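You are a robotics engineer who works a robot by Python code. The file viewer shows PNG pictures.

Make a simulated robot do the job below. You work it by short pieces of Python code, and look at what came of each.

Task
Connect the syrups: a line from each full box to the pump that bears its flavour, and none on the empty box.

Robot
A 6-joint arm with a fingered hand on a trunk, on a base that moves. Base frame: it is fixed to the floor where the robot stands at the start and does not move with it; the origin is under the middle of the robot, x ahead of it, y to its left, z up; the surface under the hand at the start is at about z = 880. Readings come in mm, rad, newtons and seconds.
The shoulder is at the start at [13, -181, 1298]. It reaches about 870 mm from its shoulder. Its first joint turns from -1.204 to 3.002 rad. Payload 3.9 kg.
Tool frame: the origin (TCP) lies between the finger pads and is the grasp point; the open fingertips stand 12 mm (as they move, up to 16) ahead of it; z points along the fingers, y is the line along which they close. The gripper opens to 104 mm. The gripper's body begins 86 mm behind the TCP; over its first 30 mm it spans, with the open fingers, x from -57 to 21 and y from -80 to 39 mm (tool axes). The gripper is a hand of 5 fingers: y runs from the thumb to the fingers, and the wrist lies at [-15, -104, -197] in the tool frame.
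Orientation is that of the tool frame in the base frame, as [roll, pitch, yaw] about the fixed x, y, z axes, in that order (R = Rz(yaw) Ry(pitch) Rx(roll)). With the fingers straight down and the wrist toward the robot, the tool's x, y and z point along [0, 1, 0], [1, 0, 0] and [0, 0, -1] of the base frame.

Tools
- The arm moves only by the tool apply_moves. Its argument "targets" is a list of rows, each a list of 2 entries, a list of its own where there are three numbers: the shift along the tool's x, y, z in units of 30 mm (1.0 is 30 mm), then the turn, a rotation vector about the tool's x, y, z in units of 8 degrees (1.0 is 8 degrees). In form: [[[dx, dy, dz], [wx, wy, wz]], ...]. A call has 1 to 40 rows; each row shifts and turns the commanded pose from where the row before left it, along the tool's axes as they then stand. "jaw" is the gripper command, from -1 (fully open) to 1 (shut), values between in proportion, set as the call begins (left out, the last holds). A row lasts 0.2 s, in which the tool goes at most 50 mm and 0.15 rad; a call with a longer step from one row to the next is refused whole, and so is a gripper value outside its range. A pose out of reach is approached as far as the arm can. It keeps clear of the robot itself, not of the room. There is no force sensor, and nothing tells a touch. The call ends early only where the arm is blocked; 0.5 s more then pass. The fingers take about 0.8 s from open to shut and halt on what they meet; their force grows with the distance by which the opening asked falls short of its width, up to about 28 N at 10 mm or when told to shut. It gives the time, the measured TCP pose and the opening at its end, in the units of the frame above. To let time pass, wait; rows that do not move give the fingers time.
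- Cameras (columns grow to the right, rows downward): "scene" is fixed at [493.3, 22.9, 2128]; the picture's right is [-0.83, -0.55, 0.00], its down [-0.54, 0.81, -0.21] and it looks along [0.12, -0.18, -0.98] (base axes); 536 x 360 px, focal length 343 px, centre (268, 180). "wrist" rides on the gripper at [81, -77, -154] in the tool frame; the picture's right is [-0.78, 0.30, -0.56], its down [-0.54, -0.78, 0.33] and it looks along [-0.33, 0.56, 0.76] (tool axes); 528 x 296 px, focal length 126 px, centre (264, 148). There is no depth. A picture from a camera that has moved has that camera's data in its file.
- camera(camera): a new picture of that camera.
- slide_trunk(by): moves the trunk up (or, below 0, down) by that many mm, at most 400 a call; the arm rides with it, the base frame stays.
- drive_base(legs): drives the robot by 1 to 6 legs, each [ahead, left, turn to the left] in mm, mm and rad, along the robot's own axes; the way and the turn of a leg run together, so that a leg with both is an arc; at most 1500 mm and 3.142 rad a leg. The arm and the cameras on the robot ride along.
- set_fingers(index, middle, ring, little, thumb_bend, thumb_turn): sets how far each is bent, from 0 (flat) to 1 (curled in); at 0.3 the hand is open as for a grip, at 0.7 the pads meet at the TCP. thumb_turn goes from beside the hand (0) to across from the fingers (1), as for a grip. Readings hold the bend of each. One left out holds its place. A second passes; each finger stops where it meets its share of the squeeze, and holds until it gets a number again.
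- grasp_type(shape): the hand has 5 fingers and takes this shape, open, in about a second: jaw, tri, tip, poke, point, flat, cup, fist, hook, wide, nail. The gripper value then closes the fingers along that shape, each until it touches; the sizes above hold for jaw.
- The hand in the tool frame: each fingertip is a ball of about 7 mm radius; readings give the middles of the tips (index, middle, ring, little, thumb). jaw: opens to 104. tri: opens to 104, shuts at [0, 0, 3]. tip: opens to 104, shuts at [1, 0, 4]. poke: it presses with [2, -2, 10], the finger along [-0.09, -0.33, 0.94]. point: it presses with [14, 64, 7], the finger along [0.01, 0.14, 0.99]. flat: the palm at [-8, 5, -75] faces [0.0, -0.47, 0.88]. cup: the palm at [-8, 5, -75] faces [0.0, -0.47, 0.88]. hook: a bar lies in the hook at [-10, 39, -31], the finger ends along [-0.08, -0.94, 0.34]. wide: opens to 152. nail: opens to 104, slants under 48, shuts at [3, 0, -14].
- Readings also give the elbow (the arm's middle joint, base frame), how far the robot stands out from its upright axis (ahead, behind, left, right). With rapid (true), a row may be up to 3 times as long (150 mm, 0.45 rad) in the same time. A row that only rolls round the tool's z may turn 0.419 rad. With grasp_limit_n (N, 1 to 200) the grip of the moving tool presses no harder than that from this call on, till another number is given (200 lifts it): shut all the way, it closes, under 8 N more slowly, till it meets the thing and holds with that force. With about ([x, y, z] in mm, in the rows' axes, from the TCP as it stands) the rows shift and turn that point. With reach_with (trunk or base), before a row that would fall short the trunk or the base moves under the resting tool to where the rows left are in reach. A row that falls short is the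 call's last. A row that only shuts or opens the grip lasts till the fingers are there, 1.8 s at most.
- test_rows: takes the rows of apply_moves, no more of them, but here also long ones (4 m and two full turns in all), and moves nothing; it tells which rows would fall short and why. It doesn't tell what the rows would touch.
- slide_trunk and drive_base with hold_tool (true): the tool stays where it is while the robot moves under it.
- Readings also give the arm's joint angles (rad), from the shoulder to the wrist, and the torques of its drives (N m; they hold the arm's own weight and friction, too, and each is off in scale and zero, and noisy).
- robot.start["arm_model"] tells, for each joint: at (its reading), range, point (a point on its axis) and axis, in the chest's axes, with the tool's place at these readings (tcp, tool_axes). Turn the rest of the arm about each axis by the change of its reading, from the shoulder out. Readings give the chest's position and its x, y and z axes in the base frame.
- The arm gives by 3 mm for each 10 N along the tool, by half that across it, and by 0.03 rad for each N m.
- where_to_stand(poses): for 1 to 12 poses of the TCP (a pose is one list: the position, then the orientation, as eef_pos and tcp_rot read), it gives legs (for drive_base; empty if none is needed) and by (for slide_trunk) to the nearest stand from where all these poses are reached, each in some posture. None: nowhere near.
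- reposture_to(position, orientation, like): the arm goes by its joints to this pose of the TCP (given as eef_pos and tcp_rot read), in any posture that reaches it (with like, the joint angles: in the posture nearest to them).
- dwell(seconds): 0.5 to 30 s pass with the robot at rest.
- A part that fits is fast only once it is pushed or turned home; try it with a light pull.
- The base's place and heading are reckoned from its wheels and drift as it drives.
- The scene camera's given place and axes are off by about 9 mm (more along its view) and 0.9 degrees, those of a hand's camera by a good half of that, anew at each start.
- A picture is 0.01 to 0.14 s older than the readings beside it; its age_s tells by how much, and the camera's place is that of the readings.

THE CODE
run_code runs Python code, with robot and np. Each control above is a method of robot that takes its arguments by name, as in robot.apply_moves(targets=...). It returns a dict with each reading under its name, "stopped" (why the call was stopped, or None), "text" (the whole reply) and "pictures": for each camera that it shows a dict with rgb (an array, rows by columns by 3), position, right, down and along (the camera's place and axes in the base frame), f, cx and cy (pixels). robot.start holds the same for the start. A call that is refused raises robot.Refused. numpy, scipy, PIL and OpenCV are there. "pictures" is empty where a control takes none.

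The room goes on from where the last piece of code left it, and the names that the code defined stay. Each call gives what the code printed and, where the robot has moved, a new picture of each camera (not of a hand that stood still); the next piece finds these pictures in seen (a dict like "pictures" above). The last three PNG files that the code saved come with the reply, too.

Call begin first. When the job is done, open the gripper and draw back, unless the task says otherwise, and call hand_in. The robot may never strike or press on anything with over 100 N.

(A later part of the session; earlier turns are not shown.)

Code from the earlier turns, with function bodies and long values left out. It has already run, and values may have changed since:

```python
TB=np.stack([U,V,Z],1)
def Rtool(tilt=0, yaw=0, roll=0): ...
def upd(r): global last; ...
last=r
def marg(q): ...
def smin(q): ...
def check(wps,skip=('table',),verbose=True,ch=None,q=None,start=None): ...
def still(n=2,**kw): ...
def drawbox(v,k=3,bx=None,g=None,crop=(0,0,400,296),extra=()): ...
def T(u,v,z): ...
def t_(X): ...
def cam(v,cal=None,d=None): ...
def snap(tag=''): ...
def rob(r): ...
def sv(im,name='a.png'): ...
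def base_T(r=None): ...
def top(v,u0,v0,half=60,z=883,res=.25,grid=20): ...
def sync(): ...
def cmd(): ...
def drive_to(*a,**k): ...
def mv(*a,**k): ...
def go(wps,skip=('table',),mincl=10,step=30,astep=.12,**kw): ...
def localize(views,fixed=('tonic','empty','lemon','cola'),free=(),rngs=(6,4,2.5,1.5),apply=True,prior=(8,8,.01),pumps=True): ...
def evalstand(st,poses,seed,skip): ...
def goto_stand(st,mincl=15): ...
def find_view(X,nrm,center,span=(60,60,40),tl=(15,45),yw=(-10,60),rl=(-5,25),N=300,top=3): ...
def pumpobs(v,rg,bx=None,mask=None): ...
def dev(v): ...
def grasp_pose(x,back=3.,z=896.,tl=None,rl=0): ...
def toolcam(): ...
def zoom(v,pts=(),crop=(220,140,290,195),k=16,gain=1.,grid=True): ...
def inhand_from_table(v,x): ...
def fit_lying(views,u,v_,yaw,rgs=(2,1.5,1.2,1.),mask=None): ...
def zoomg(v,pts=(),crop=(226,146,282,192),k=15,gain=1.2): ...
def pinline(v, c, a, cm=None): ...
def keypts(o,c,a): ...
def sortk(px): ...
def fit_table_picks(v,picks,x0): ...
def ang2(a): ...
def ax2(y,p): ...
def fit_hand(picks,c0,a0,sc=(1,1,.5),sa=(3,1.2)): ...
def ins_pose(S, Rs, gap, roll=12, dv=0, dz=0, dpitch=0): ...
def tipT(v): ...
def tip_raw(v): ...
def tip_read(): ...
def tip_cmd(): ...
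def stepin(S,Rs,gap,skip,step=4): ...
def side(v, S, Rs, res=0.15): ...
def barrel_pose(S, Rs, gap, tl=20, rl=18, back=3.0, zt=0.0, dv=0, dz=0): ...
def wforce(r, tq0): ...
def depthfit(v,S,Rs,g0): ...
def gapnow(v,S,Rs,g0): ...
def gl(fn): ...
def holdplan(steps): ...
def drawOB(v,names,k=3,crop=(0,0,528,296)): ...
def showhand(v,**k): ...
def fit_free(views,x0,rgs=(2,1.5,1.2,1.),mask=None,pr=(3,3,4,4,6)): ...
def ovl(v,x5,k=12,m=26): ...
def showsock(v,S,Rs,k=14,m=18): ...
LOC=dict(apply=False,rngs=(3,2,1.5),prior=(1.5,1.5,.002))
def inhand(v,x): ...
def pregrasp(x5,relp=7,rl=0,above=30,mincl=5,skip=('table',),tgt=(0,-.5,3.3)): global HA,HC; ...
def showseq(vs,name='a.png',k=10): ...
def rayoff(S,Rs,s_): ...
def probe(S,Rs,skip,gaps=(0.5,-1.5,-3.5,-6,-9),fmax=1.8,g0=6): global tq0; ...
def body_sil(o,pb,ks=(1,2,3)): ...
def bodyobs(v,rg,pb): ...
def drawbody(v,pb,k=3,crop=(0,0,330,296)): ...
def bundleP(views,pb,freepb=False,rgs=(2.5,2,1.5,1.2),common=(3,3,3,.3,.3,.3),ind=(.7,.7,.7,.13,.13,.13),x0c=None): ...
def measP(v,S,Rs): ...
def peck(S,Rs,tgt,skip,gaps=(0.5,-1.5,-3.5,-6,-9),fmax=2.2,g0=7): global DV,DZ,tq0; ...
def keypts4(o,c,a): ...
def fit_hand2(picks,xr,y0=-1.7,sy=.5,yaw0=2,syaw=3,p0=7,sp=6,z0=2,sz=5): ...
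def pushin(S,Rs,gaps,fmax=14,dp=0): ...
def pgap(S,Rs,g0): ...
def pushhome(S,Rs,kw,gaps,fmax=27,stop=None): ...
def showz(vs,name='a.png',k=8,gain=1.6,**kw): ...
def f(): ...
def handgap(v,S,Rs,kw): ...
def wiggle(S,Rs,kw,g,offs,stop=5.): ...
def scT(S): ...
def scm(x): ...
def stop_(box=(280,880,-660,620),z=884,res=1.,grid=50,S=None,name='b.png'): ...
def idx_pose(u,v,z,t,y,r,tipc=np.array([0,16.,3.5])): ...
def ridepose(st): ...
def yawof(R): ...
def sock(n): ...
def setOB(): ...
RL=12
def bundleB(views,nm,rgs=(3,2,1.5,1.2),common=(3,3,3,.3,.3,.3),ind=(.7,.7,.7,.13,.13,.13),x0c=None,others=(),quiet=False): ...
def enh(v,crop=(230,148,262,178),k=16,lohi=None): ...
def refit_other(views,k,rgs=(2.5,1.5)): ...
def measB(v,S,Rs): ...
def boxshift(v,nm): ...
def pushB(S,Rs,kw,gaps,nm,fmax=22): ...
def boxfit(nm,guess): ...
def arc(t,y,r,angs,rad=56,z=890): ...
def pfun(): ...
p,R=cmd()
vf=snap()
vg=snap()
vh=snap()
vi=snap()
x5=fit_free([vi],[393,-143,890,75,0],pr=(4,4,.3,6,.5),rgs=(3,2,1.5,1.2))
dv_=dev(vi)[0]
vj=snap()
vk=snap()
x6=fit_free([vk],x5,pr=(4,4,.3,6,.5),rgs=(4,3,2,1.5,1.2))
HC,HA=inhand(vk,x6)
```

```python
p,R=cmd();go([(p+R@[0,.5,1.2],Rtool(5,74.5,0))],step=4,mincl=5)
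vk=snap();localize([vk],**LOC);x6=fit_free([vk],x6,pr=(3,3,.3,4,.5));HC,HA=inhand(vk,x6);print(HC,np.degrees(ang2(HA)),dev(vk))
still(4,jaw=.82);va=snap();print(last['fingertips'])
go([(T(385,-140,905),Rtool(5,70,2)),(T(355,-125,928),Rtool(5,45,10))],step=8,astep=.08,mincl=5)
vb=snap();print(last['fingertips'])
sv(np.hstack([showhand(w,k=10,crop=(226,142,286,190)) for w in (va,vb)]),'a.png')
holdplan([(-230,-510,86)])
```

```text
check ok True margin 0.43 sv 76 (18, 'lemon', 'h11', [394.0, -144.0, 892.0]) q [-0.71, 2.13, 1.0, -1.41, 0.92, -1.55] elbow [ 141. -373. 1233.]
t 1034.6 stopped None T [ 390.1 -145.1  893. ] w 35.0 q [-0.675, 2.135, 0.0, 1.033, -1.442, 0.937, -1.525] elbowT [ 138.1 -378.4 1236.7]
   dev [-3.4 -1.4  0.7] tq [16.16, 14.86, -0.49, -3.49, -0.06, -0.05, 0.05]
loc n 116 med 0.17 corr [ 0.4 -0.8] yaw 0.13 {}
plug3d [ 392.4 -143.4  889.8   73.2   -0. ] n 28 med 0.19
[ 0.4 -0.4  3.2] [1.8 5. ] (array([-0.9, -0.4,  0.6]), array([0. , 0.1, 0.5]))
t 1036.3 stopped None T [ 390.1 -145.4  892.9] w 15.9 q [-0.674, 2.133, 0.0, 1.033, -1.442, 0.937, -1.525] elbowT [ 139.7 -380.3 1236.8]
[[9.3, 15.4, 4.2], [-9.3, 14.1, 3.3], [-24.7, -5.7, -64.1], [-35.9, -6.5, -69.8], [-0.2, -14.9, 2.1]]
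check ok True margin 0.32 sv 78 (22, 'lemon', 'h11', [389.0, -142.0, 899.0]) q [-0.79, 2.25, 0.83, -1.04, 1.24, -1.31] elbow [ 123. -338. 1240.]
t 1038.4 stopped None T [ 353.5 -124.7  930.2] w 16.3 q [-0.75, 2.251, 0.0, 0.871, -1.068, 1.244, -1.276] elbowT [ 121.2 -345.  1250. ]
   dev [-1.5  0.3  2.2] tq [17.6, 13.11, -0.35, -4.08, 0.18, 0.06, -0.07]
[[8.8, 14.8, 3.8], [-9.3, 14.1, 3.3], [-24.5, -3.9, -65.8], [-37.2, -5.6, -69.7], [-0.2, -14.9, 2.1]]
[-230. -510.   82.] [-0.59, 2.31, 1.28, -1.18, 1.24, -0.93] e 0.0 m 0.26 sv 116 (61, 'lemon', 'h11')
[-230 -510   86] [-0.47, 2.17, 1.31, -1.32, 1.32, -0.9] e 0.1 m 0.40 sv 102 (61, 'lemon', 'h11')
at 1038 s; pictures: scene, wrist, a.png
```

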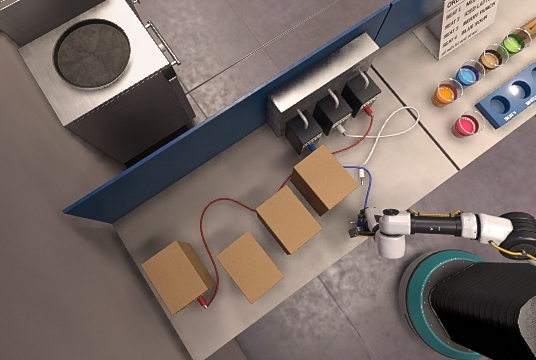

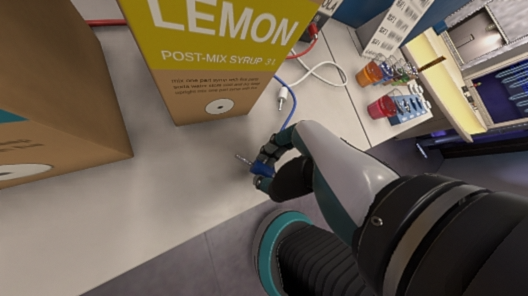

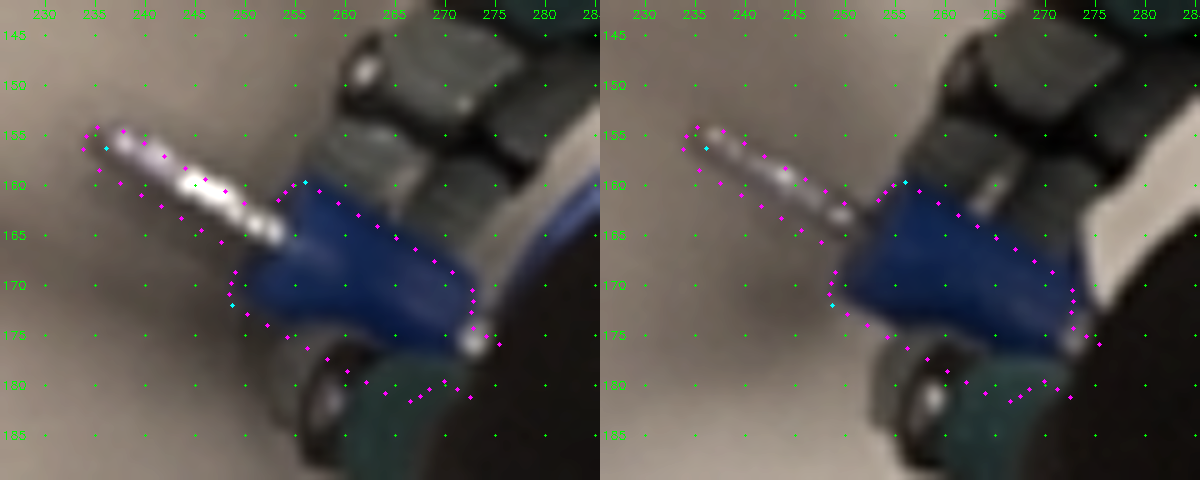

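```python
r=drive_to(-220,-510,86,hold_tool=True);sync()
v=snap();localize([v],free=('lemon',));setOB();sync();print(base_T(),t_(cmd()[0]),last['fingertips'])
Sl,Rsl=sock('lemon');skl=('table','lemon');CUR='lemon'
go([(T(350,-112,928),Rtool(5,22,12)),ins_pose(Sl,Rsl,72,RL)],step=8,astep=.08,skip=skl)
vs=[snap()]
for g in (56,42):
    go([ins_pose(Sl,Rsl,g,RL)],step=8,skip=skl);vs.append(snap())
XCB=bundleB(vs,'lemon')
for w in vs: print(w['d'][:3],np.degrees(w['d'][3:]).round(2).tolist(),Rsl.T@(tipT(w)[0]-Sl))
sv(np.hstack([showsock(w,Sl,Rsl,k=10,m=20) for w in vs]),'a.png')
sv(np.hstack([enh(w,crop=(230,148,280,184),k=12) for w in (vs[0],vs[2])]),'b.png');print(last['fingertips'])
```

```text
t 1042.3 stopped None T [ 353.6 -124.5  930.4] w 13.3 q [-0.468, 2.21, 0.0, 1.36, -1.297, 1.328, -0.848] elbowT [ 238.5 -371.8 1283.4]
base [-218.4 -512.2   85.8]
loc n 108 med 0.17 corr [ 0.9 -0.5] yaw 0.09 {'lemon': ([462.1, -93.9], 3.7)}
(-216.8714190809513, -513.5832235584091, 85.86334807697948) [ 354.8 -125.2  930. ] [[9.1, 13.7, 4.1], [-8.0, 14.4, 3.4], [-24.5, -3.9, -65.8], [-37.2, -5.6, -69.7], [0.1, -16.4, 2.6]]
check ok True margin 0.23 sv 109 (41, 'lemon', 'h8', [345.0, -102.0, 927.0]) q [-0.72, 2.33, 1.07, -0.86, 1.46, -0.44] elbow [ 220. -310. 1265.]
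t 1045.4 stopped None T [ 345.1 -103.1  927.8] w 13.3 q [-0.714, 2.339, 0.0, 1.079, -0.859, 1.468, -0.426] elbowT [ 216.3 -314.7 1268.7]
   dev [-0.1 -0.7  0.5] tq [18.41, 12.41, -0.4, -3.58, 0.44, 0.44, 0.06]
check ok True margin 0.24 sv 103 (31, 'lemon', 'h8', [361.0, -101.0, 927.0]) q [-0.76, 2.32, 1.0, -0.85, 1.48, -0.49] elbow [ 222. -308. 1258.]
t 1046.1 stopped None T [ 361.2 -101.   927.6] w 13.3 q [-0.745, 2.332, 0.0, 1.011, -0.848, 1.484, -0.476] elbowT [ 217.1 -308.8 1261.3]
   dev [0.1 0.4 0.3] tq [18.44, 11.51, -0.45, -3.68, 0.36, 0.35, 0.0]
check ok True margin 0.25 sv 98 (25, 'lemon', 'h8', [375.0, -101.0, 927.0]) q [-0.79, 2.32, 0.94, -0.83, 1.49, -0.54] elbow [ 224. -305. 1251.]
t 1046.8 stopped None T [ 375.1 -100.4  926.7] w 13.3 q [-0.78, 2.327, 0.0, 0.941, -0.834, 1.496, -0.525] elbowT [ 219.8 -307.8 1251.6]
   dev [-0.   0.1 -0.6] tq [19.15, 11.41, -0.37, -3.55, 0.25, 0.28, 0.05]
n [44, 43, 44] med 0.09 common [-0.1, 0.12, -0.99, -0.3, -0.44, 0.28] sd [0.41, 0.45, 0.58, 0.13, 0.13, 0.16]
[ 0.3 -0.1 -1.3] [-0.19, -0.26, 0.19] [-71.2   0.5  -1.1]
[-0.2  0.2 -1.2] [-0.17, -0.29, 0.15] [-56.   -0.2  -0.8]
[-0.4  0.3 -0.5] [-0.2, -0.27, 0.19] [-40.8   0.9  -1.6]
[[9.1, 13.7, 4.1], [-8.0, 14.4, 3.4], [-24.5, -3.9, -65.8], [-37.2, -5.6, -69.7], [0.1, -16.4, 2.6]]
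at 1047 s; pictures: scene, wrist, a.png, b.png
```

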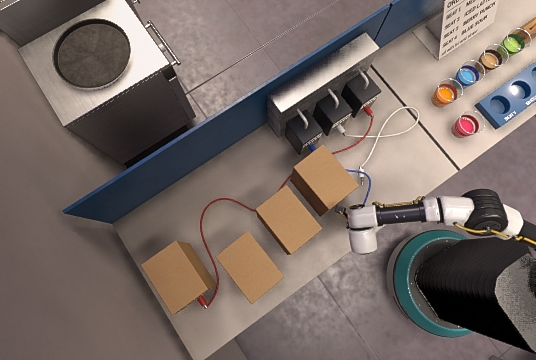

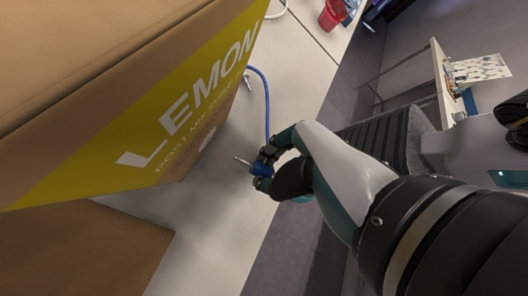

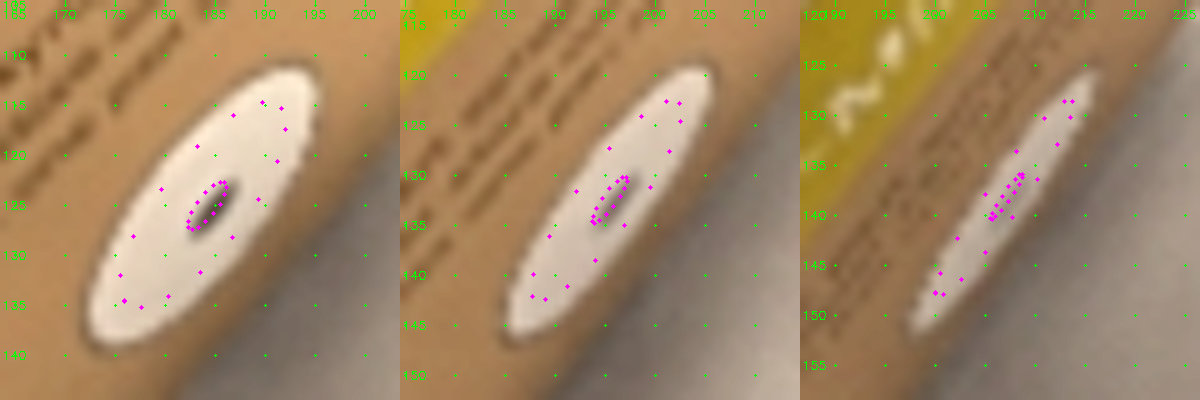

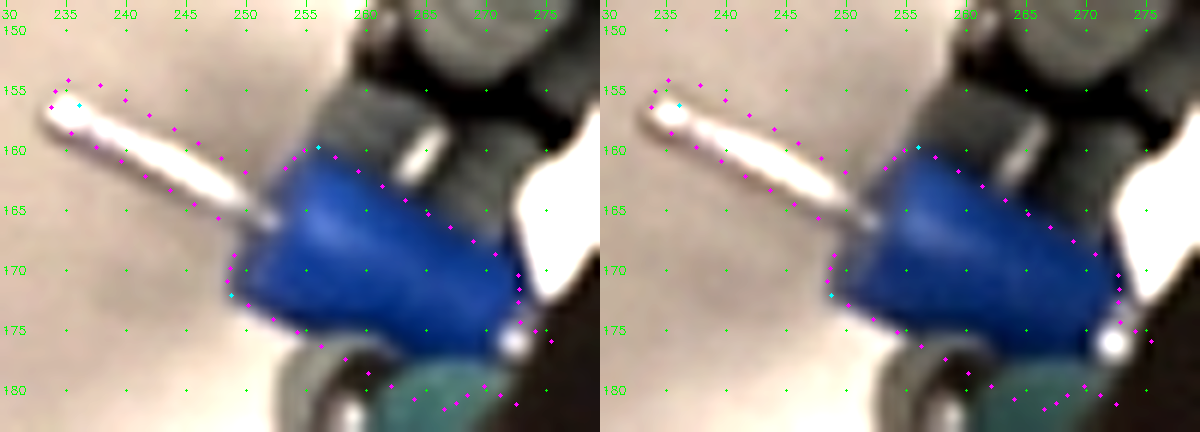

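```python
print('prior',HC,np.degrees(ang2(HA)),HC+HA*44.65)
for y0_ in (-2,1):
    HC_,HA_=fit_hand2(np.array([[235.1,157.0],[255.4,159.9],[248.5,172.3]]),272.6,y0=-1.,sy=.6,yaw0=y0_,syaw=1.3,p0=5,sp=1.5,z0=3,sz=1.2)
HC,HA=fit_hand2(np.array([[235.1,157.0],[255.4,159.9],[248.5,172.3]]),272.6,y0=-1.,sy=.6,yaw0=-.5,syaw=1.3,p0=5,sp=1.5,z0=3,sz=1.2)
def measK(v,S,Rs):
    v['d']=XCB*[1,1,1,.01,.01,.01];return Rs.T@(tipT(v)[0]-S)
DV,DZ=-.4,1.2
for g in (28,16):
    go([ins_pose(Sl,Rsl,g,RL,DV,DZ)],step=8,skip=skl);v=snap();print(measK(v,Sl,Rsl))
    w=dict(v);bundleB([w],'lemon',others=('tonic',),rgs=(2.5,1.5),common=(.2,.2,.2,.03,.03,.03),ind=(.8,.8,.7,.08,.08,.08),x0c=XCB);print(Rsl.T@(tipT(w)[0]-Sl),[(k,len(L)) for k,L,_,_ in w['ob']])
sv(drawbox(v,k=2,crop=(0,0,528,296)),'a.png')
```

```text
prior [ 0.4 -0.4  3.2] [1.8 5. ] [44.8  1.   7. ]
in hand [ 1.2 -0.8  2.4 -0.9  4.4] res [ 0.2  0.3 -0.3 -0.6 -0.1  0.5 -0.1  0.4] tip [45.8 -1.4  5.9] sd tip z 1.3
in hand [ 1.1 -0.9  2.6  0.2  5.6] res [ 0.5 -0.2 -0.3 -0.2 -0.4  0.5 -0.1  0.1] tip [45.5 -0.7  7. ] sd tip z 1.3
in hand [ 1.2 -0.8  2.5 -0.3  5. ] res [ 0.3  0.  -0.3 -0.4 -0.2  0.5 -0.1  0.3] tip [45.6 -1.1  6.4] sd tip z 1.3
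check ok True margin 0.25 sv 90 (21, 'lemon', 'h8', [388.0, -100.0, 928.0]) q [-0.83, 2.32, 0.85, -0.8, 1.52, -0.57] elbow [ 225. -300. 1241.]
t 1047.7 stopped None T [ 387.7 -100.3  925.3] w 13.3 q [-0.822, 2.321, 0.0, 0.862, -0.799, 1.522, -0.553] elbowT [ 218.7 -302.5 1244.9]
   dev [-0.7  0.1 -2.4] tq [18.86, 11.66, -0.63, -3.68, 0.19, 0.27, 0.06]
[-27.7  -0.1  -1.3]
n [33] med 0.15 common [-0.01, 0.15, -1.01, -0.3, -0.43, 0.29] sd [0.19, 0.19, 0.2, 0.03, 0.03, 0.03]
[-26.1   0.3  -1.6] [('lemon', 25), ('tonic', 8)]
check ok True margin 0.25 sv 83 (21, 'lemon', 'h8', [400.0, -100.0, 928.0]) q [-0.87, 2.32, 0.78, -0.77, 1.54, -0.61] elbow [ 225. -297. 1233.]
t 1048.5 stopped None T [ 400.7 -100.6  926.8] w 13.3 q [-0.855, 2.318, 0.0, 0.798, -0.784, 1.538, -0.599] elbowT [ 223.8 -299.3 1237. ]
   dev [ 0.4 -1.  -0.9] tq [19.67, 10.6, -0.41, -3.91, 0.18, 0.27, 0.02]
[-14.9  -1.3  -0.7]
n [11] med 0.11 common [-0.11, 0.14, -0.98, -0.3, -0.45, 0.29] sd [0.19, 0.2, 0.2, 0.03, 0.03, 0.03]
[-15.   -0.9  -0.6] [('lemon', 7), ('tonic', 4)]
at 1049 s; pictures: scene, wrist, a.png
```

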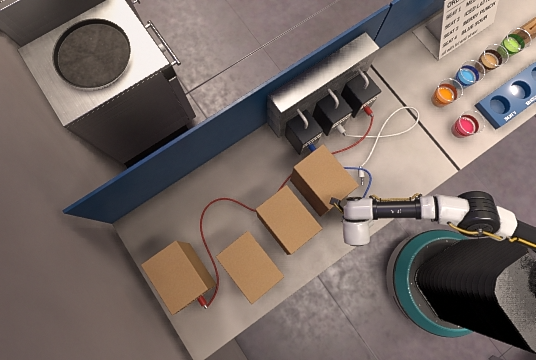

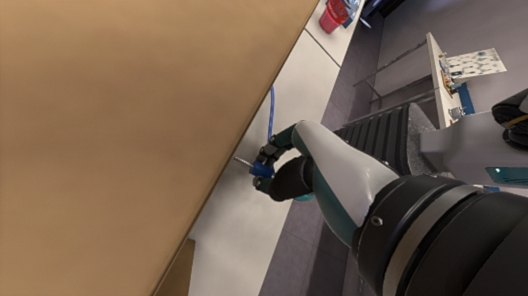

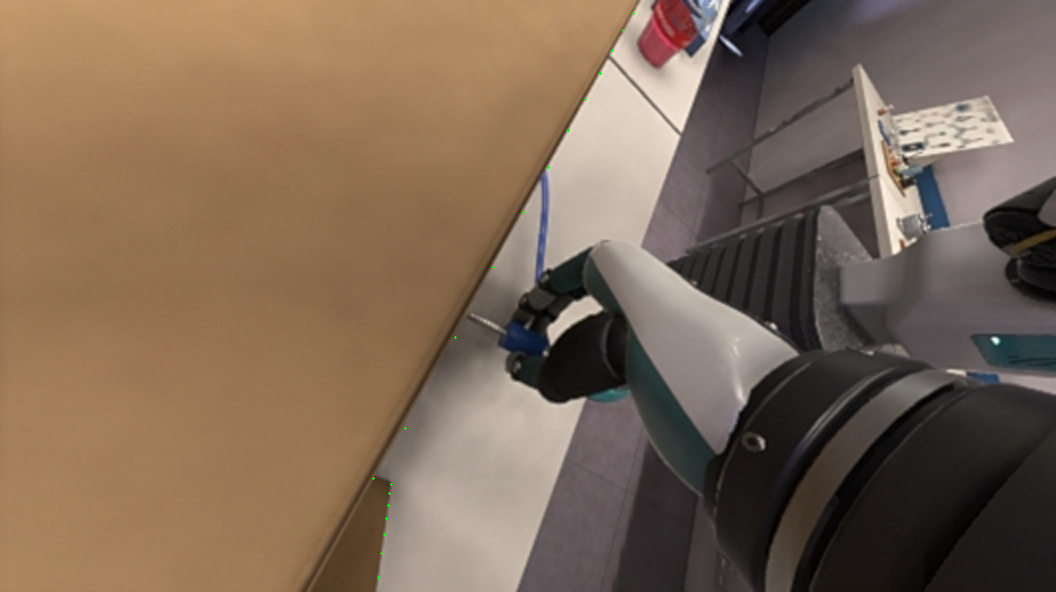

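```python
MEAS=measK;DV,DZ=0.,2.0
mv([ins_pose(Sl,Rsl,9,RL,DV,DZ)],step=4,test=False);print(MEAS(snap(),Sl,Rsl))
mv([ins_pose(Sl,Rsl,5,RL,DV,DZ)],step=3,test=False);print(MEAS(snap(),Sl,Rsl));tq0=np.array(last['joint torques'])
vv=pushin(Sl,Rsl,(1,-1,-3,-5.5,-8),fmax=2.2)
```

```text
t 1049.3 stopped None T [409.  -99.3 927.2] w 13.3 q [-0.885, 2.32, 0.0, 0.747, -0.766, 1.55, -0.63] elbowT [ 223.7 -295.3 1232.9]
   dev [ 1.7 -0.6 -1.3] tq [19.74, 11.31, -0.44, -3.9, 0.24, 0.21, 0.04]
[-8.  -0.3 -0.6]
t 1050.0 stopped None T [412.3 -99.5 927. ] w 13.3 q [-0.899, 2.32, 0.0, 0.723, -0.759, 1.555, -0.644] elbowT [ 222.2 -296.7 1227.6]
   dev [ 1.  -1.  -1.5] tq [19.14, 11.05, -0.35, -4.21, 0.31, 0.33, -0.01]
[-1.6 -1.2 -0.4]
t 1050.9 stopped None T [414.9 -98.3 927.1] w 13.3 q [-0.918, 2.321, 0.0, 0.691, -0.747, 1.562, -0.663] elbowT [ 223.2 -292.6 1221.7]
   dev [-0.4 -0.1 -1.4] tq [20.25, 9.73, -0.47, -3.94, 0.16, 0.24, 0.05]
   gap 1 F [-0.7  0.3  0.6] tip [-0.2  0.5  0.1] [9.1, 13.7, 4.1] [0.1, -16.4, 2.6]
t 1051.4 stopped None T [417.3 -97.8 928.4] w 13.3 q [-0.925, 2.321, 0.0, 0.679, -0.742, 1.566, -0.67] elbowT [ 222.6 -294.9 1223.8]
   dev [-0.   0.3 -0.1] tq [19.7, 10.24, -0.37, -4.32, 0.24, 0.21, -0.01]
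   gap -1 F [-0.6 -0.1  0.1] tip [1.9 0.2 0.6] [9.1, 13.7, 4.1] [0.1, -16.4, 2.6]
t 1051.8 stopped None T [420.3 -96.9 927.6] w 13.3 q [-0.934, 2.321, 0.0, 0.665, -0.738, 1.569, -0.677] elbowT [ 222.3 -292.3 1220. ]
   dev [ 1.   1.1 -0.9] tq [19.15, 9.8, -0.45, -4.35, 0.27, 0.19, -0.08]
   gap -3 F [-0.6 -0.2  0.7] tip [ 4.3 -0.2  0.1] [9.1, 13.7, 4.1] [0.1, -16.4, 2.6]
t 1052.5 stopped None T [421.4 -98.  928.1] w 13.3 q [-0.942, 2.321, 0.0, 0.649, -0.733, 1.573, -0.688] elbowT [ 223.1 -290.7 1218.3]
   dev [-0.3 -0.2 -0.4] tq [19.51, 10.54, -0.38, -4.18, 0.3, 0.21, -0.04]
   gap -5.5 F [-0.3 -0.3  0.5] tip [ 6.6 -1.1  0.2] [9.1, 13.7, 4.1] [0.1, -16.4, 2.6]
t 1053.1 stopped None T [424.2 -98.1 927.6] w 13.3 q [-0.956, 2.321, 0.0, 0.628, -0.726, 1.578, -0.7] elbowT [ 225.8 -293.7 1216.7]
   dev [-0.  -0.4 -0.9] tq [19.39, 10.07, -0.49, -4.41, 0.29, 0.17, -0.03]
   gap -8 F [-0.6 -0.4  0.3] tip [10.1 -0.8  1. ] [9.1, 13.7, 4.1] [0.1, -16.4, 2.6]
at 1053 s; pictures: scene, wrist
```

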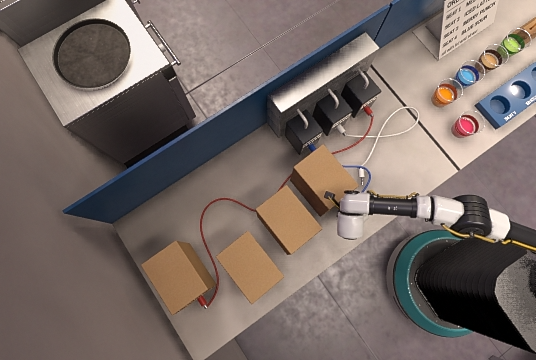

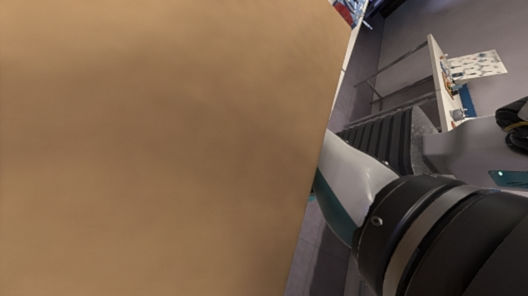

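```python
check([ins_pose(Sl,Rsl,-22,RL,DV,DZ)],start=cmd(),skip=skl)
vv=pushin(Sl,Rsl,(-11,-14,-17,-19.5,-22),fmax=6.5)
```

```text
check ok True margin 0.10 sv 50 (4, 'lemon', 'h3', [438.0, -97.0, 928.0]) q [-1.05, 2.32, 0.48, -0.66, 1.62, -0.78] elbow [ 225. -282. 1195.]
t 1053.8 stopped None T [425.7 -98.2 929.3] w 13.4 q [-0.967, 2.321, 0.0, 0.609, -0.717, 1.587, -0.71] elbowT [ 225.  -287.7 1213.6]
   dev [-1.5 -0.7  0.8] tq [19.49, 9.79, -0.47, -5.14, -0.08, -0.19, 0.03]
   gap -11 F [-2.9 -0.5  0. ] tip [10.2 -0.7  0.9] [9.1, 13.7, 4.1] [0.1, -16.4, 2.6]
t 1054.6 stopped None T [429.3 -97.1 927.6] w 13.4 q [-0.99, 2.323, 0.0, 0.578, -0.703, 1.593, -0.728] elbowT [ 223.8 -288.8 1208.1]
   dev [-1.   0.2 -0.9] tq [20.17, 9.13, -0.41, -5.02, -0.21, -0.37, 0.1]
   gap -14 F [-3.9 -0.5  0.5] tip [14.1  1.4 -0.1] [9.1, 13.7, 4.1] [0.1, -16.4, 2.6]
t 1055.2 stopped None T [432.6 -97.5 927.8] w 13.4 q [-1.004, 2.323, 0.0, 0.553, -0.695, 1.6, -0.742] elbowT [ 222.7 -289.  1207.6]
   dev [-0.6 -0.5 -0.7] tq [19.79, 8.67, -0.43, -5.28, -0.22, -0.33, 0.06]
   gap -17 F [-3.9 -0.3  0.2] tip [17.4 -0.9 -0.1] [9.1, 13.7, 4.1] [0.1, -16.4, 2.6]
t 1055.9 stopped None T [435.3 -96.9 927.8] w 13.4 q [-1.016, 2.323, 0.0, 0.538, -0.688, 1.606, -0.75] elbowT [ 223.2 -285.8 1203.1]
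   dev [-0.5  0.  -0.7] tq [19.87, 7.44, -0.46, -5.73, -0.55, -0.69, 0.18]
   gap -19.5 F [-6.1 -0.3  0.6] tip [19.5  0.2  1. ] [8.3, 13.5, 4.8] [-1.2, -16.1, 2.9]
t 1056.5 stopped None T [435.2 -96.4 927.2] w 13.4 q [-1.03, 2.323, 0.0, 0.517, -0.677, 1.614, -0.763] elbowT [ 225.8 -286.2 1199.7]
   dev [-3.   0.4 -1.3] tq [20.4, 7.94, -0.48, -6.2, -0.8, -1.02, 0.25]
   gap -22 F [-7.9 -0.6  0. ] tip [19.9  0.1  0.5] [8.3, 13.5, 4.8] [-1.2, -16.1, 2.9]
FORCE
at 1057 s; pictures: scene, wrist
```

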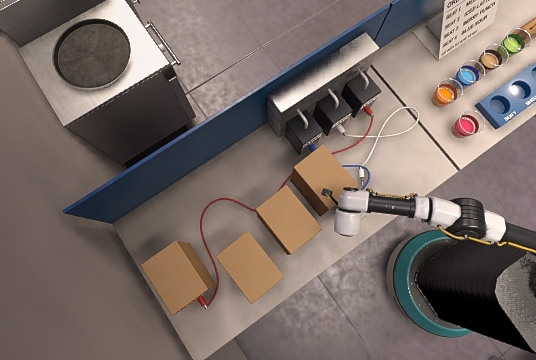

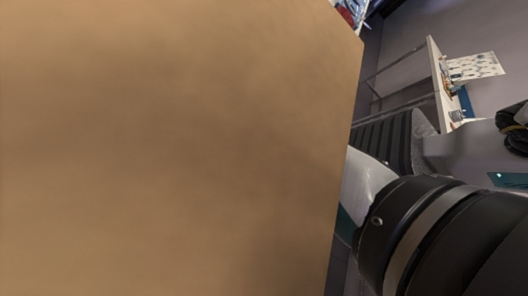

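```python
mv([ins_pose(Sl,Rsl,-19,RL,DV,DZ)],step=2,test=False)
still(3,jaw=.45)
p,R=cmd()
mv([(p-R[:,2]*28,R),(p-R[:,2]*35+TB@[-60,0,0],Rtool(25,3.7,14))],step=8,test=False)
v=snap();bundleB([v],'lemon',x0c=XCB,common=(1,1,1,.1,.1,.1));sv(side(v,Sl,Rsl),'a.png')
kwl=dict(tl=27,rl=14,back=3,zt=3,dv=0,dz=0)
for st in [(-217,-513,86,-155),(-170,-500,86,-155),(-170,-470,85,-155),(-140,-480,87,-155)]:
    E,m,sm,cl,qs=evalstand(st,[cmd(),barrel_pose(Sl,Rsl,11,**kwl),barrel_pose(Sl,Rsl,-30,**kwl)],last['joint angles'],skl);print(st,round(E),cl,[round(float(marg(q)),2) for q in qs],[round(smin(q)) for q in qs],qs[-1])
```

```text
t 1057.1 stopped None T [435.  -96.4 927. ] w 13.4 q [-1.019, 2.323, 0.0, 0.531, -0.684, 1.607, -0.754] elbowT [ 225.4 -288.  1201. ]
   dev [-0.2  0.5 -1.5] tq [20.55, 7.69, -0.47, -5.04, -0.53, -0.61, 0.23]
t 1059.2 stopped None T [434.9 -96.8 927.1] w 28.4 q [-1.002, 2.321, 0.0, 0.553, -0.698, 1.597, -0.744] elbowT [ 227.5 -288.3 1204.6]
t 1062.7 stopped None T [ 372.7 -104.4  961.8] w 28.4 q [-0.614, 2.377, 0.0, 1.194, -1.107, 1.422, -0.079] elbowT [ 207.9 -320.4 1291. ]
   dev [ 0.1 -0.1 -0.8] tq [18.1, 12.85, -0.54, -3.53, 0.1, 0.26, -0.06]
n [62] med 0.15 common [-0.48, 0.27, -0.07, -0.27, -0.43, 0.23] sd [0.58, 0.59, 0.58, 0.09, 0.09, 0.09]
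(-217, -513, 86, -155) 0 (2, 'lemon', 'h3') [0.21, 0.23, 0.22] [119, 98, 78] [-0.9  2.3  0.7 -1.   1.3 -0.4]
(-170, -500, 86, -155) 0 (2, 'lemon', 'h3') [0.19, 0.23, 0.25] [131, 116, 103] [-0.8  2.3  1.  -1.1  1.3 -0.2]
(-170, -470, 85, -155) 0 (2, 'lemon', 'h3') [0.25, 0.28, 0.31] [127, 116, 106] [-0.7  2.3  1.1 -1.2  1.3 -0.1]
(-140, -480, 87, -155) 0 (2, 'lemon', 'h3') [0.24, 0.29, 0.32] [128, 118, 109] [-0.6  2.2  1.2 -1.3  1.4 -0. ]
at 1063 s; pictures: scene, wrist, a.png
```

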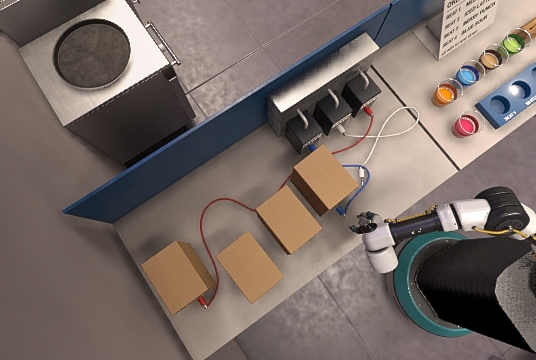

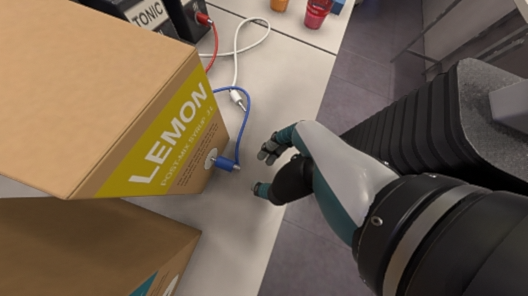

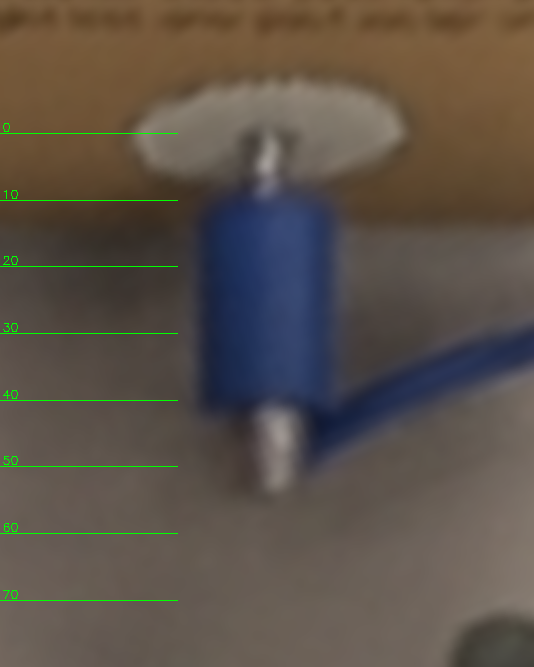

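```python
upd(robot.grasp_type(shape='tip'));still(2,jaw=.5)
p,R=barrel_pose(Sl,Rsl,10.5,**kwl)
go([(p-R[:,2]*28,R)],step=10,skip=skl)
v=snap();XC2=bundleB([v],'lemon',others=('tonic',),x0c=XCB,common=(1,1,1,.1,.1,.1));d_=dev(v)[0];print(d_)
x5=fit_free([v],np.r_[Sl-Rsl[:,0]*(10.5+14.65),3.7,0],pr=(2,2,.3,1,.5));print(Rsl.T@(x5[:3]-Sl))
XCB=XC2.copy();REF=['tonic'];MEAS=measB
kwl=dict(tl=27,rl=14,back=3,zt=3,dv=-.5*d_[1],dz=-.5*d_[2]+.3)
go([barrel_pose(Sl,Rsl,10.5,**kwl)],step=6,skip=skl)
v=snap();bundleB([v],'lemon',x0c=XCB,common=(.5,.5,.5,.05,.05,.05));print(dev(v));C=cam(v);print('barrel in tool',C['R'].T@(x5[:3]-C['p']))
sv(side(v,Sl,Rsl),'a.png')
```

```text
t 1063.6 stopped None T [ 372.6 -104.3  961.9] w 98.3 q [-0.614, 2.377, 0.0, 1.196, -1.107, 1.422, -0.079] elbowT [ 207.9 -320.4 1291. ]
t 1065.6 stopped None T [ 372.6 -104.3  961.8] w 25.7 q [-0.614, 2.377, 0.0, 1.196, -1.107, 1.422, -0.079] elbowT [ 207.9 -320.4 1291. ]
check ok True margin 0.20 sv 105 (54, 'lemon', 'h3', [420.0, -103.0, 951.0]) q [-0.72, 2.34, 1.02, -1.11, 1.39, -0.17] elbow [ 217. -310. 1267.]
t 1067.0 stopped None T [ 419.7 -103.3  950.5] w 26.6 q [-0.705, 2.347, 0.0, 1.045, -1.121, 1.395, -0.15] elbowT [ 214.4 -313.2 1269.4]
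   dev [-0.7 -0.  -0.6] tq [18.66, 11.83, -0.43, -3.53, -0.13, 0.15, 0.04]
n [86] med 0.19 common [-0.65, 1.46, -0.11, -0.29, -0.32, 0.21] sd [0.58, 0.58, 0.58, 0.09, 0.08, 0.09]
[ 0.9  0.5 -0.4]
plug3d [435.6 -95.3 924.3   3.1  -0. ] n 23 med 0.20
[-26.6   0.3  -0. ]
check ok True margin 0.22 sv 98 (42, 'lemon', 'h8', [433.0, -97.0, 927.0]) q [-0.82, 2.35, 0.94, -1.05, 1.34, -0.21] elbow [ 216. -296. 1248.]
t 1068.5 stopped None T [432.7 -96.5 926.9] w 26.6 q [-0.806, 2.354, 0.0, 0.962, -1.068, 1.349, -0.187] elbowT [ 216.8 -298.2 1252. ]
   dev [-0.1  0.2 -0.5] tq [20.03, 10.61, -0.45, -3.65, -0.12, 0.29, 0.02]
n [47] med 0.15 common [-0.09, 1.51, -0.67, -0.28, -0.32, 0.21] sd [0.41, 0.41, 0.41, 0.05, 0.05, 0.05]
(array([ 0.7,  1.6, -2.8]), array([-0.1, -0.4,  0. ]))
barrel in tool [1.8 0.5 1.2]
at 1069 s; pictures: scene, wrist, a.png
```

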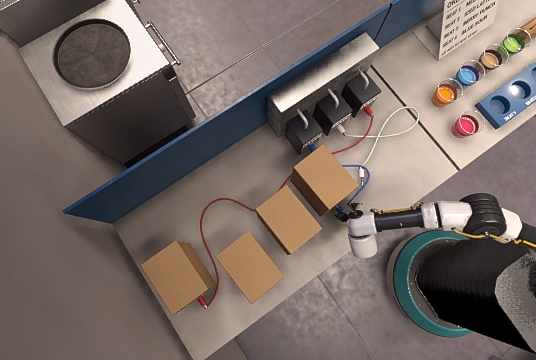

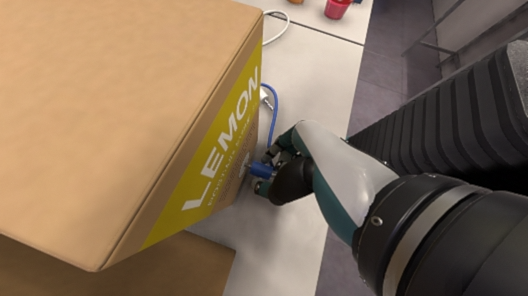

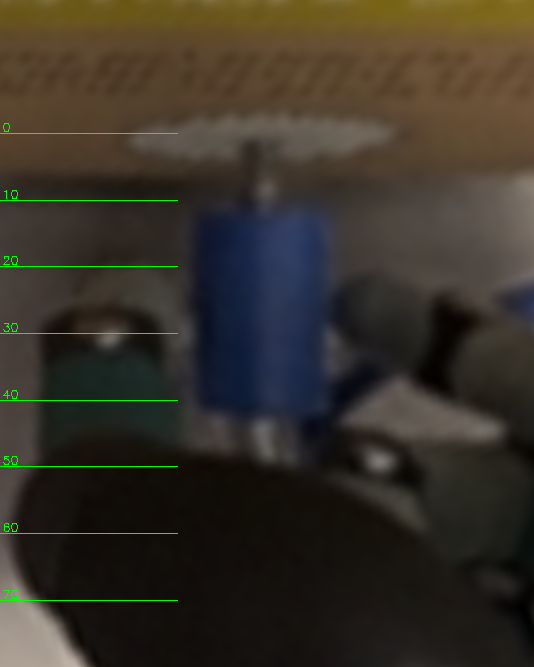

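```python
kwl['dz']+=1.
mv([barrel_pose(Sl,Rsl,10.5,**kwl)],step=3,test=False);tq0=np.array(last['joint torques'])
still(4,jaw=.92);print('F',Rsl.T@wforce(last,tq0),last['fingertips'][0],last['fingertips'][4])
import io,contextlib
def pushF(S,Rs,kw,gaps,nm,fmax=17,tv=-.6,gain=.45,slide=4):
    global XU
    vs=[]
    for g in gaps:
        with contextlib.redirect_stdout(io.StringIO()): mv([barrel_pose(S,Rs,g,**kw)],step=3,test=False)
        F=Rs.T@wforce(last,tq0);v=snap()
        x=bundleB([v],nm,rgs=(5,3,1.5),x0c=XU,common=(4,.6,.3,.03,.03,.1),ind=(.7,.7,.7,.08,.08,.08),quiet=True);XU=np.r_[x[0],XCB[1:]];vs.append(v)
        sl=XCB[0]-v['d'][0];print('  cmd',g,'dv %.1f dz %.1f'%(kw['dv'],kw['dz']),'F',F,'hand gap %.1f'%handgap(v,S,Rs,kw),'box slid %.1f'%sl)
        kw['dv']+=gain*(F[1]-tv);kw['dz']+=.3*F[2]
        if -F[0]>fmax or sl>slide: break
    return vs
XU=XCB.copy()
vs=pushF(Sl,Rsl,kwl,(8.5,7,5.5,4,3,2,1,0),'lemon')
sv(np.hstack([side(w,Sl,Rsl) for w in (vs[0],vs[-1])]),'a.png')
```

```text
t 1069.0 stopped None T [431.8 -98.5 927.7] w 26.6 q [-0.801, 2.353, 0.0, 0.965, -1.072, 1.351, -0.187] elbowT [ 216.5 -298.1 1251.3]
   dev [-0.9 -1.8 -0.7] tq [19.96, 10.61, -0.46, -3.6, -0.14, 0.29, -0.05]
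t 1070.6 stopped None T [431.5 -96.6 927.4] w 14.3 q [-0.806, 2.356, 0.0, 0.96, -1.066, 1.353, -0.188] elbowT [ 214.5 -298.9 1250.4]
F [-0.6 -1.4 -0.9] [1.1, 13.7, 4.1] [0.3, -14.6, 1.4]
  cmd 8.5 dv -0.2 dz 1.5 F [-3.6 -0.8 -0.6] hand gap 9.9 box slid -0.7
  cmd 7 dv -0.3 dz 1.3 F [-6.4 -0.8 -0.3] hand gap 9.3 box slid -0.9
  cmd 5.5 dv -0.4 dz 1.2 F [-8.4 -1.4 -0.6] hand gap 8.7 box slid -0.8
  cmd 4 dv -0.8 dz 1.0 F [-10.6  -0.5   0.5] hand gap 8.3 box slid -0.6
  cmd 3 dv -0.8 dz 1.2 F [-11.4  -0.3   0.1] hand gap 8.1 box slid -0.3
  cmd 2 dv -0.6 dz 1.2 F [-13.2  -0.1   0.7] hand gap 7.6 box slid -0.2
  cmd 1 dv -0.4 dz 1.4 F [-14.8   0.1   0.6] hand gap 6.7 box slid -0.9
  cmd 0 dv -0.1 dz 1.6 F [-11.1   0.3   0.5] hand gap 2.6 box slid -0.6
at 1075 s; pictures: scene, wrist, a.png
```

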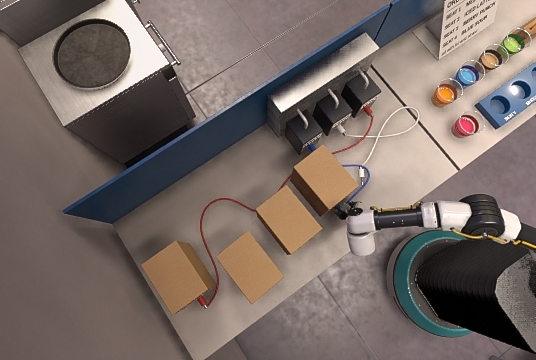

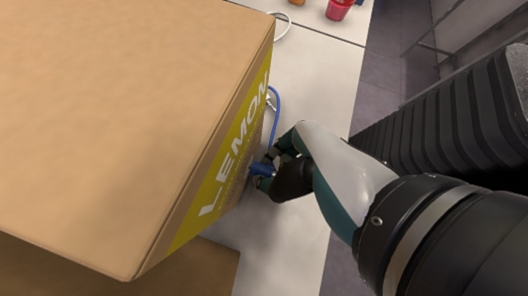

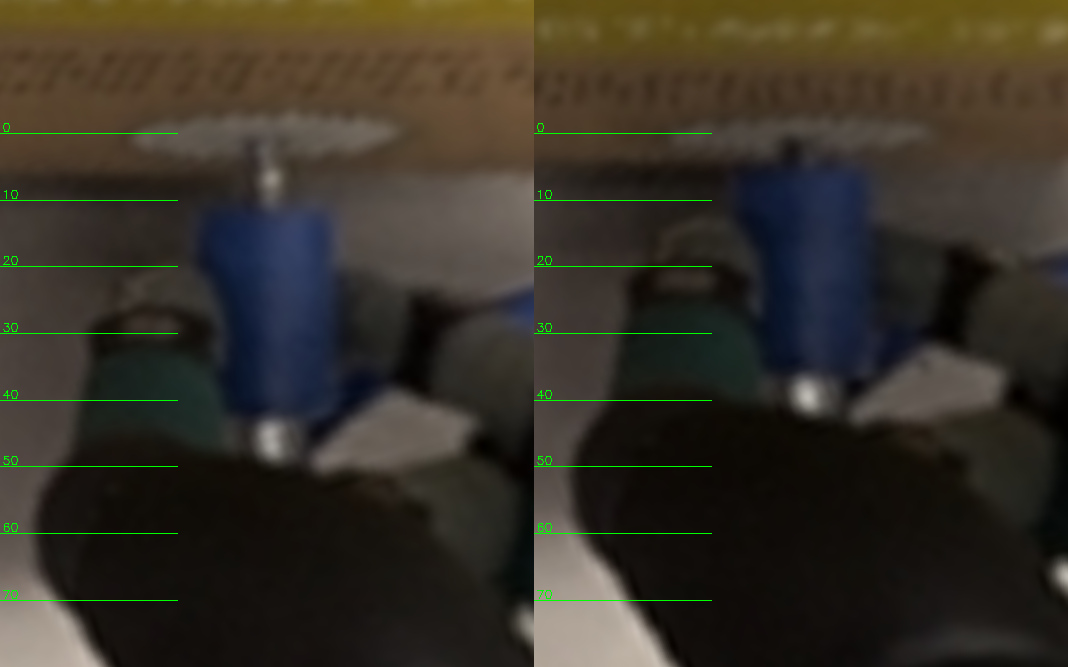

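```python
vs=pushF(Sl,Rsl,kwl,(-1.5,-3,-4.5,-6,-7,-8,-9),'lemon',fmax=14.5,slide=1.5)
sv(np.hstack([side(w,Sl,Rsl) for w in (vs[-3],vs[-1])]),'a.png')
```

```text
cmd -1.5 dv 0.3 dz 1.8 F [-10.2  -0.1  -0.1] hand gap 2.1 box slid -0.5
  cmd -3 dv 0.5 dz 1.7 F [-12.   -0.3   0.4] hand gap 0.6 box slid -1.3
  cmd -4.5 dv 0.6 dz 1.9 F [-11.7  -0.7  -0.1] hand gap -1.3 box slid -0.4
  cmd -6 dv 0.6 dz 1.8 F [-11.1  -0.3  -0.5] hand gap -2.4 box slid -1.5
  cmd -7 dv 0.7 dz 1.7 F [-12.7  -1.1  -1.1] hand gap -2.8 box slid -0.3
  cmd -8 dv 0.5 dz 1.4 F [-14.6  -0.5  -0.1] hand gap -3.0 box slid -0.3
at 1078 s; pictures: scene, wrist, a.png
```

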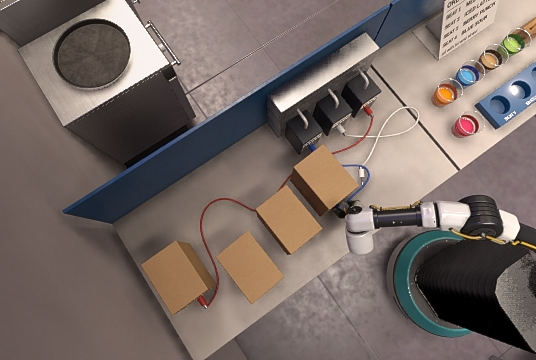

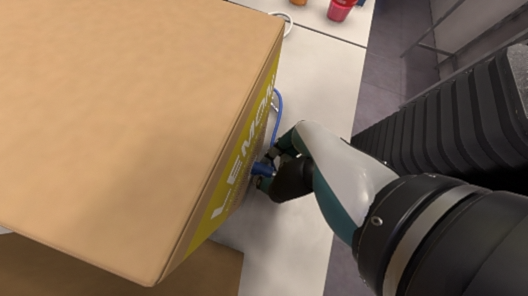

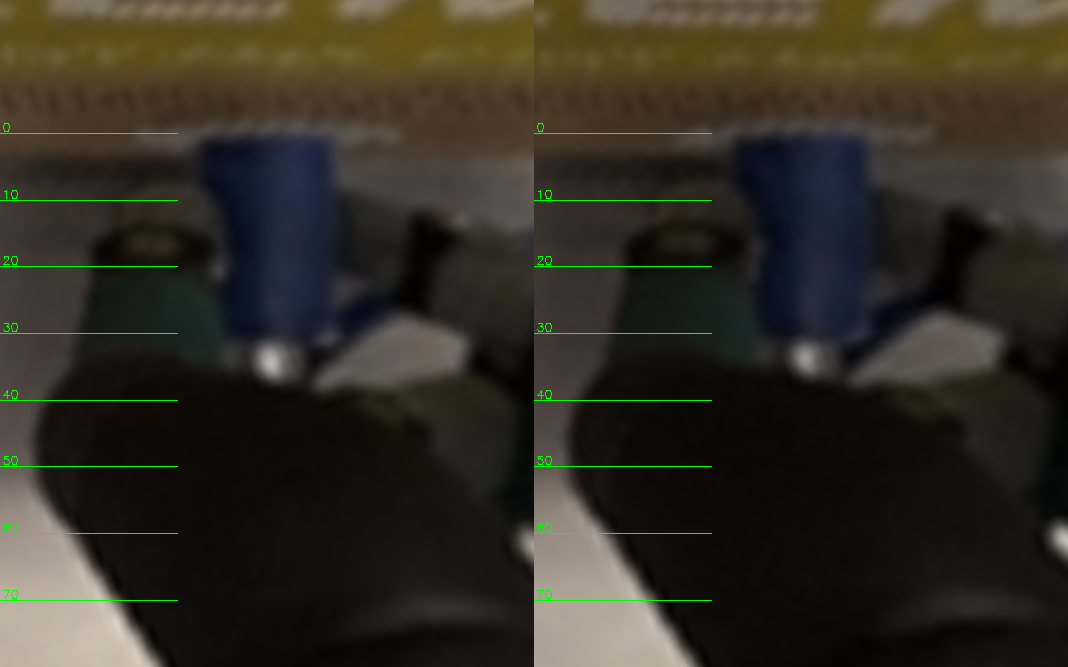

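```python
vs=pushF(Sl,Rsl,kwl,(-3,0,1.5),'lemon',gain=0)
mv([barrel_pose(Sl,Rsl,-1.5,**kwl)],step=4,test=False)
still(3,jaw=.5)
p,R=cmd()
mv([(p-R[:,2]*30,R),(p-R[:,2]*40+TB@[-40,0,0],R)],step=8,test=False)
v=snap();bundleB([v],'lemon',x0c=XCB,common=(1,1,1,.1,.1,.1))
sv(side(v,Sl,Rsl),'a.png')
go([(T(370,-150,1060),Rtool(20,25,8))])
v=snap();localize([v],free=('lemon',),apply=False,rngs=(3,2,1.5),prior=(2,2,.003));sv(top(v,500,-300,160,890,.35,20),'c.png')
_=stop_((280,760,-660,200),res=.7)
```

```text
cmd -3 dv 0.5 dz 1.3 F [-5.6 -1.1 -0.7] hand gap -3.0 box slid -1.5
  cmd 0 dv 0.5 dz 1.1 F [-0.3 -1.8 -0.2] hand gap -2.2 box slid -1.5
  cmd 1.5 dv 0.5 dz 1.1 F [ 3.  -1.7 -0.3] hand gap -1.6 box slid -0.5
t 1080.4 stopped None T [444.  -95.4 927.5] w 14.0 q [-0.834, 2.351, 0.0, 0.906, -1.051, 1.351, -0.232] elbowT [ 216.4 -296.7 1244.8]
   dev [-0.7 -0.2 -0.4] tq [19.41, 10.73, -0.38, -4.6, -0.15, -0.19, -0.05]
t 1082.1 stopped None T [444.1 -95.  926.4] w 25.3 q [-0.836, 2.351, 0.0, 0.902, -1.049, 1.351, -0.232] elbowT [ 216.4 -296.7 1244.8]
t 1084.7 stopped None T [ 386.4 -104.6  962. ] w 25.4 q [-0.632, 2.374, 0.0, 1.169, -1.136, 1.415, -0.059] elbowT [ 209.7 -320.4 1288.5]
   dev [-0.7  0.3 -0.5] tq [17.84, 12.69, -0.52, -3.64, 0.1, 0.33, -0.09]
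n [66] med 0.19 common [0.04, 1.34, -0.14, -0.32, -0.24, 0.24] sd [0.58, 0.58, 0.58, 0.09, 0.08, 0.09]
check ok True margin 0.22 sv 117 (62, 'lemon', 'h11', [384.0, -112.0, 979.0]) q [-0.2, 2.25, 1.38, -1.39, 1.63, -0.47] elbow [ 229. -408. 1324.]
t 1085.9 stopped None T [ 369.1 -151.4 1059.2] w 25.4 q [-0.202, 2.271, 0.0, 1.389, -1.379, 1.63, -0.464] elbowT [ 228.4 -407.9 1332.1]
   dev [-0.9 -1.4 -0.8] tq [13.23, 15.9, -0.54, -3.21, 0.02, 0.22, -0.04]
loc n 221 med 0.16 corr [-1.  -0.2] yaw -0.12 {'lemon': ([462.3, -94.3], 3.1)}
at 1086 s; pictures: scene, wrist, a.png, c.png, b.png
```

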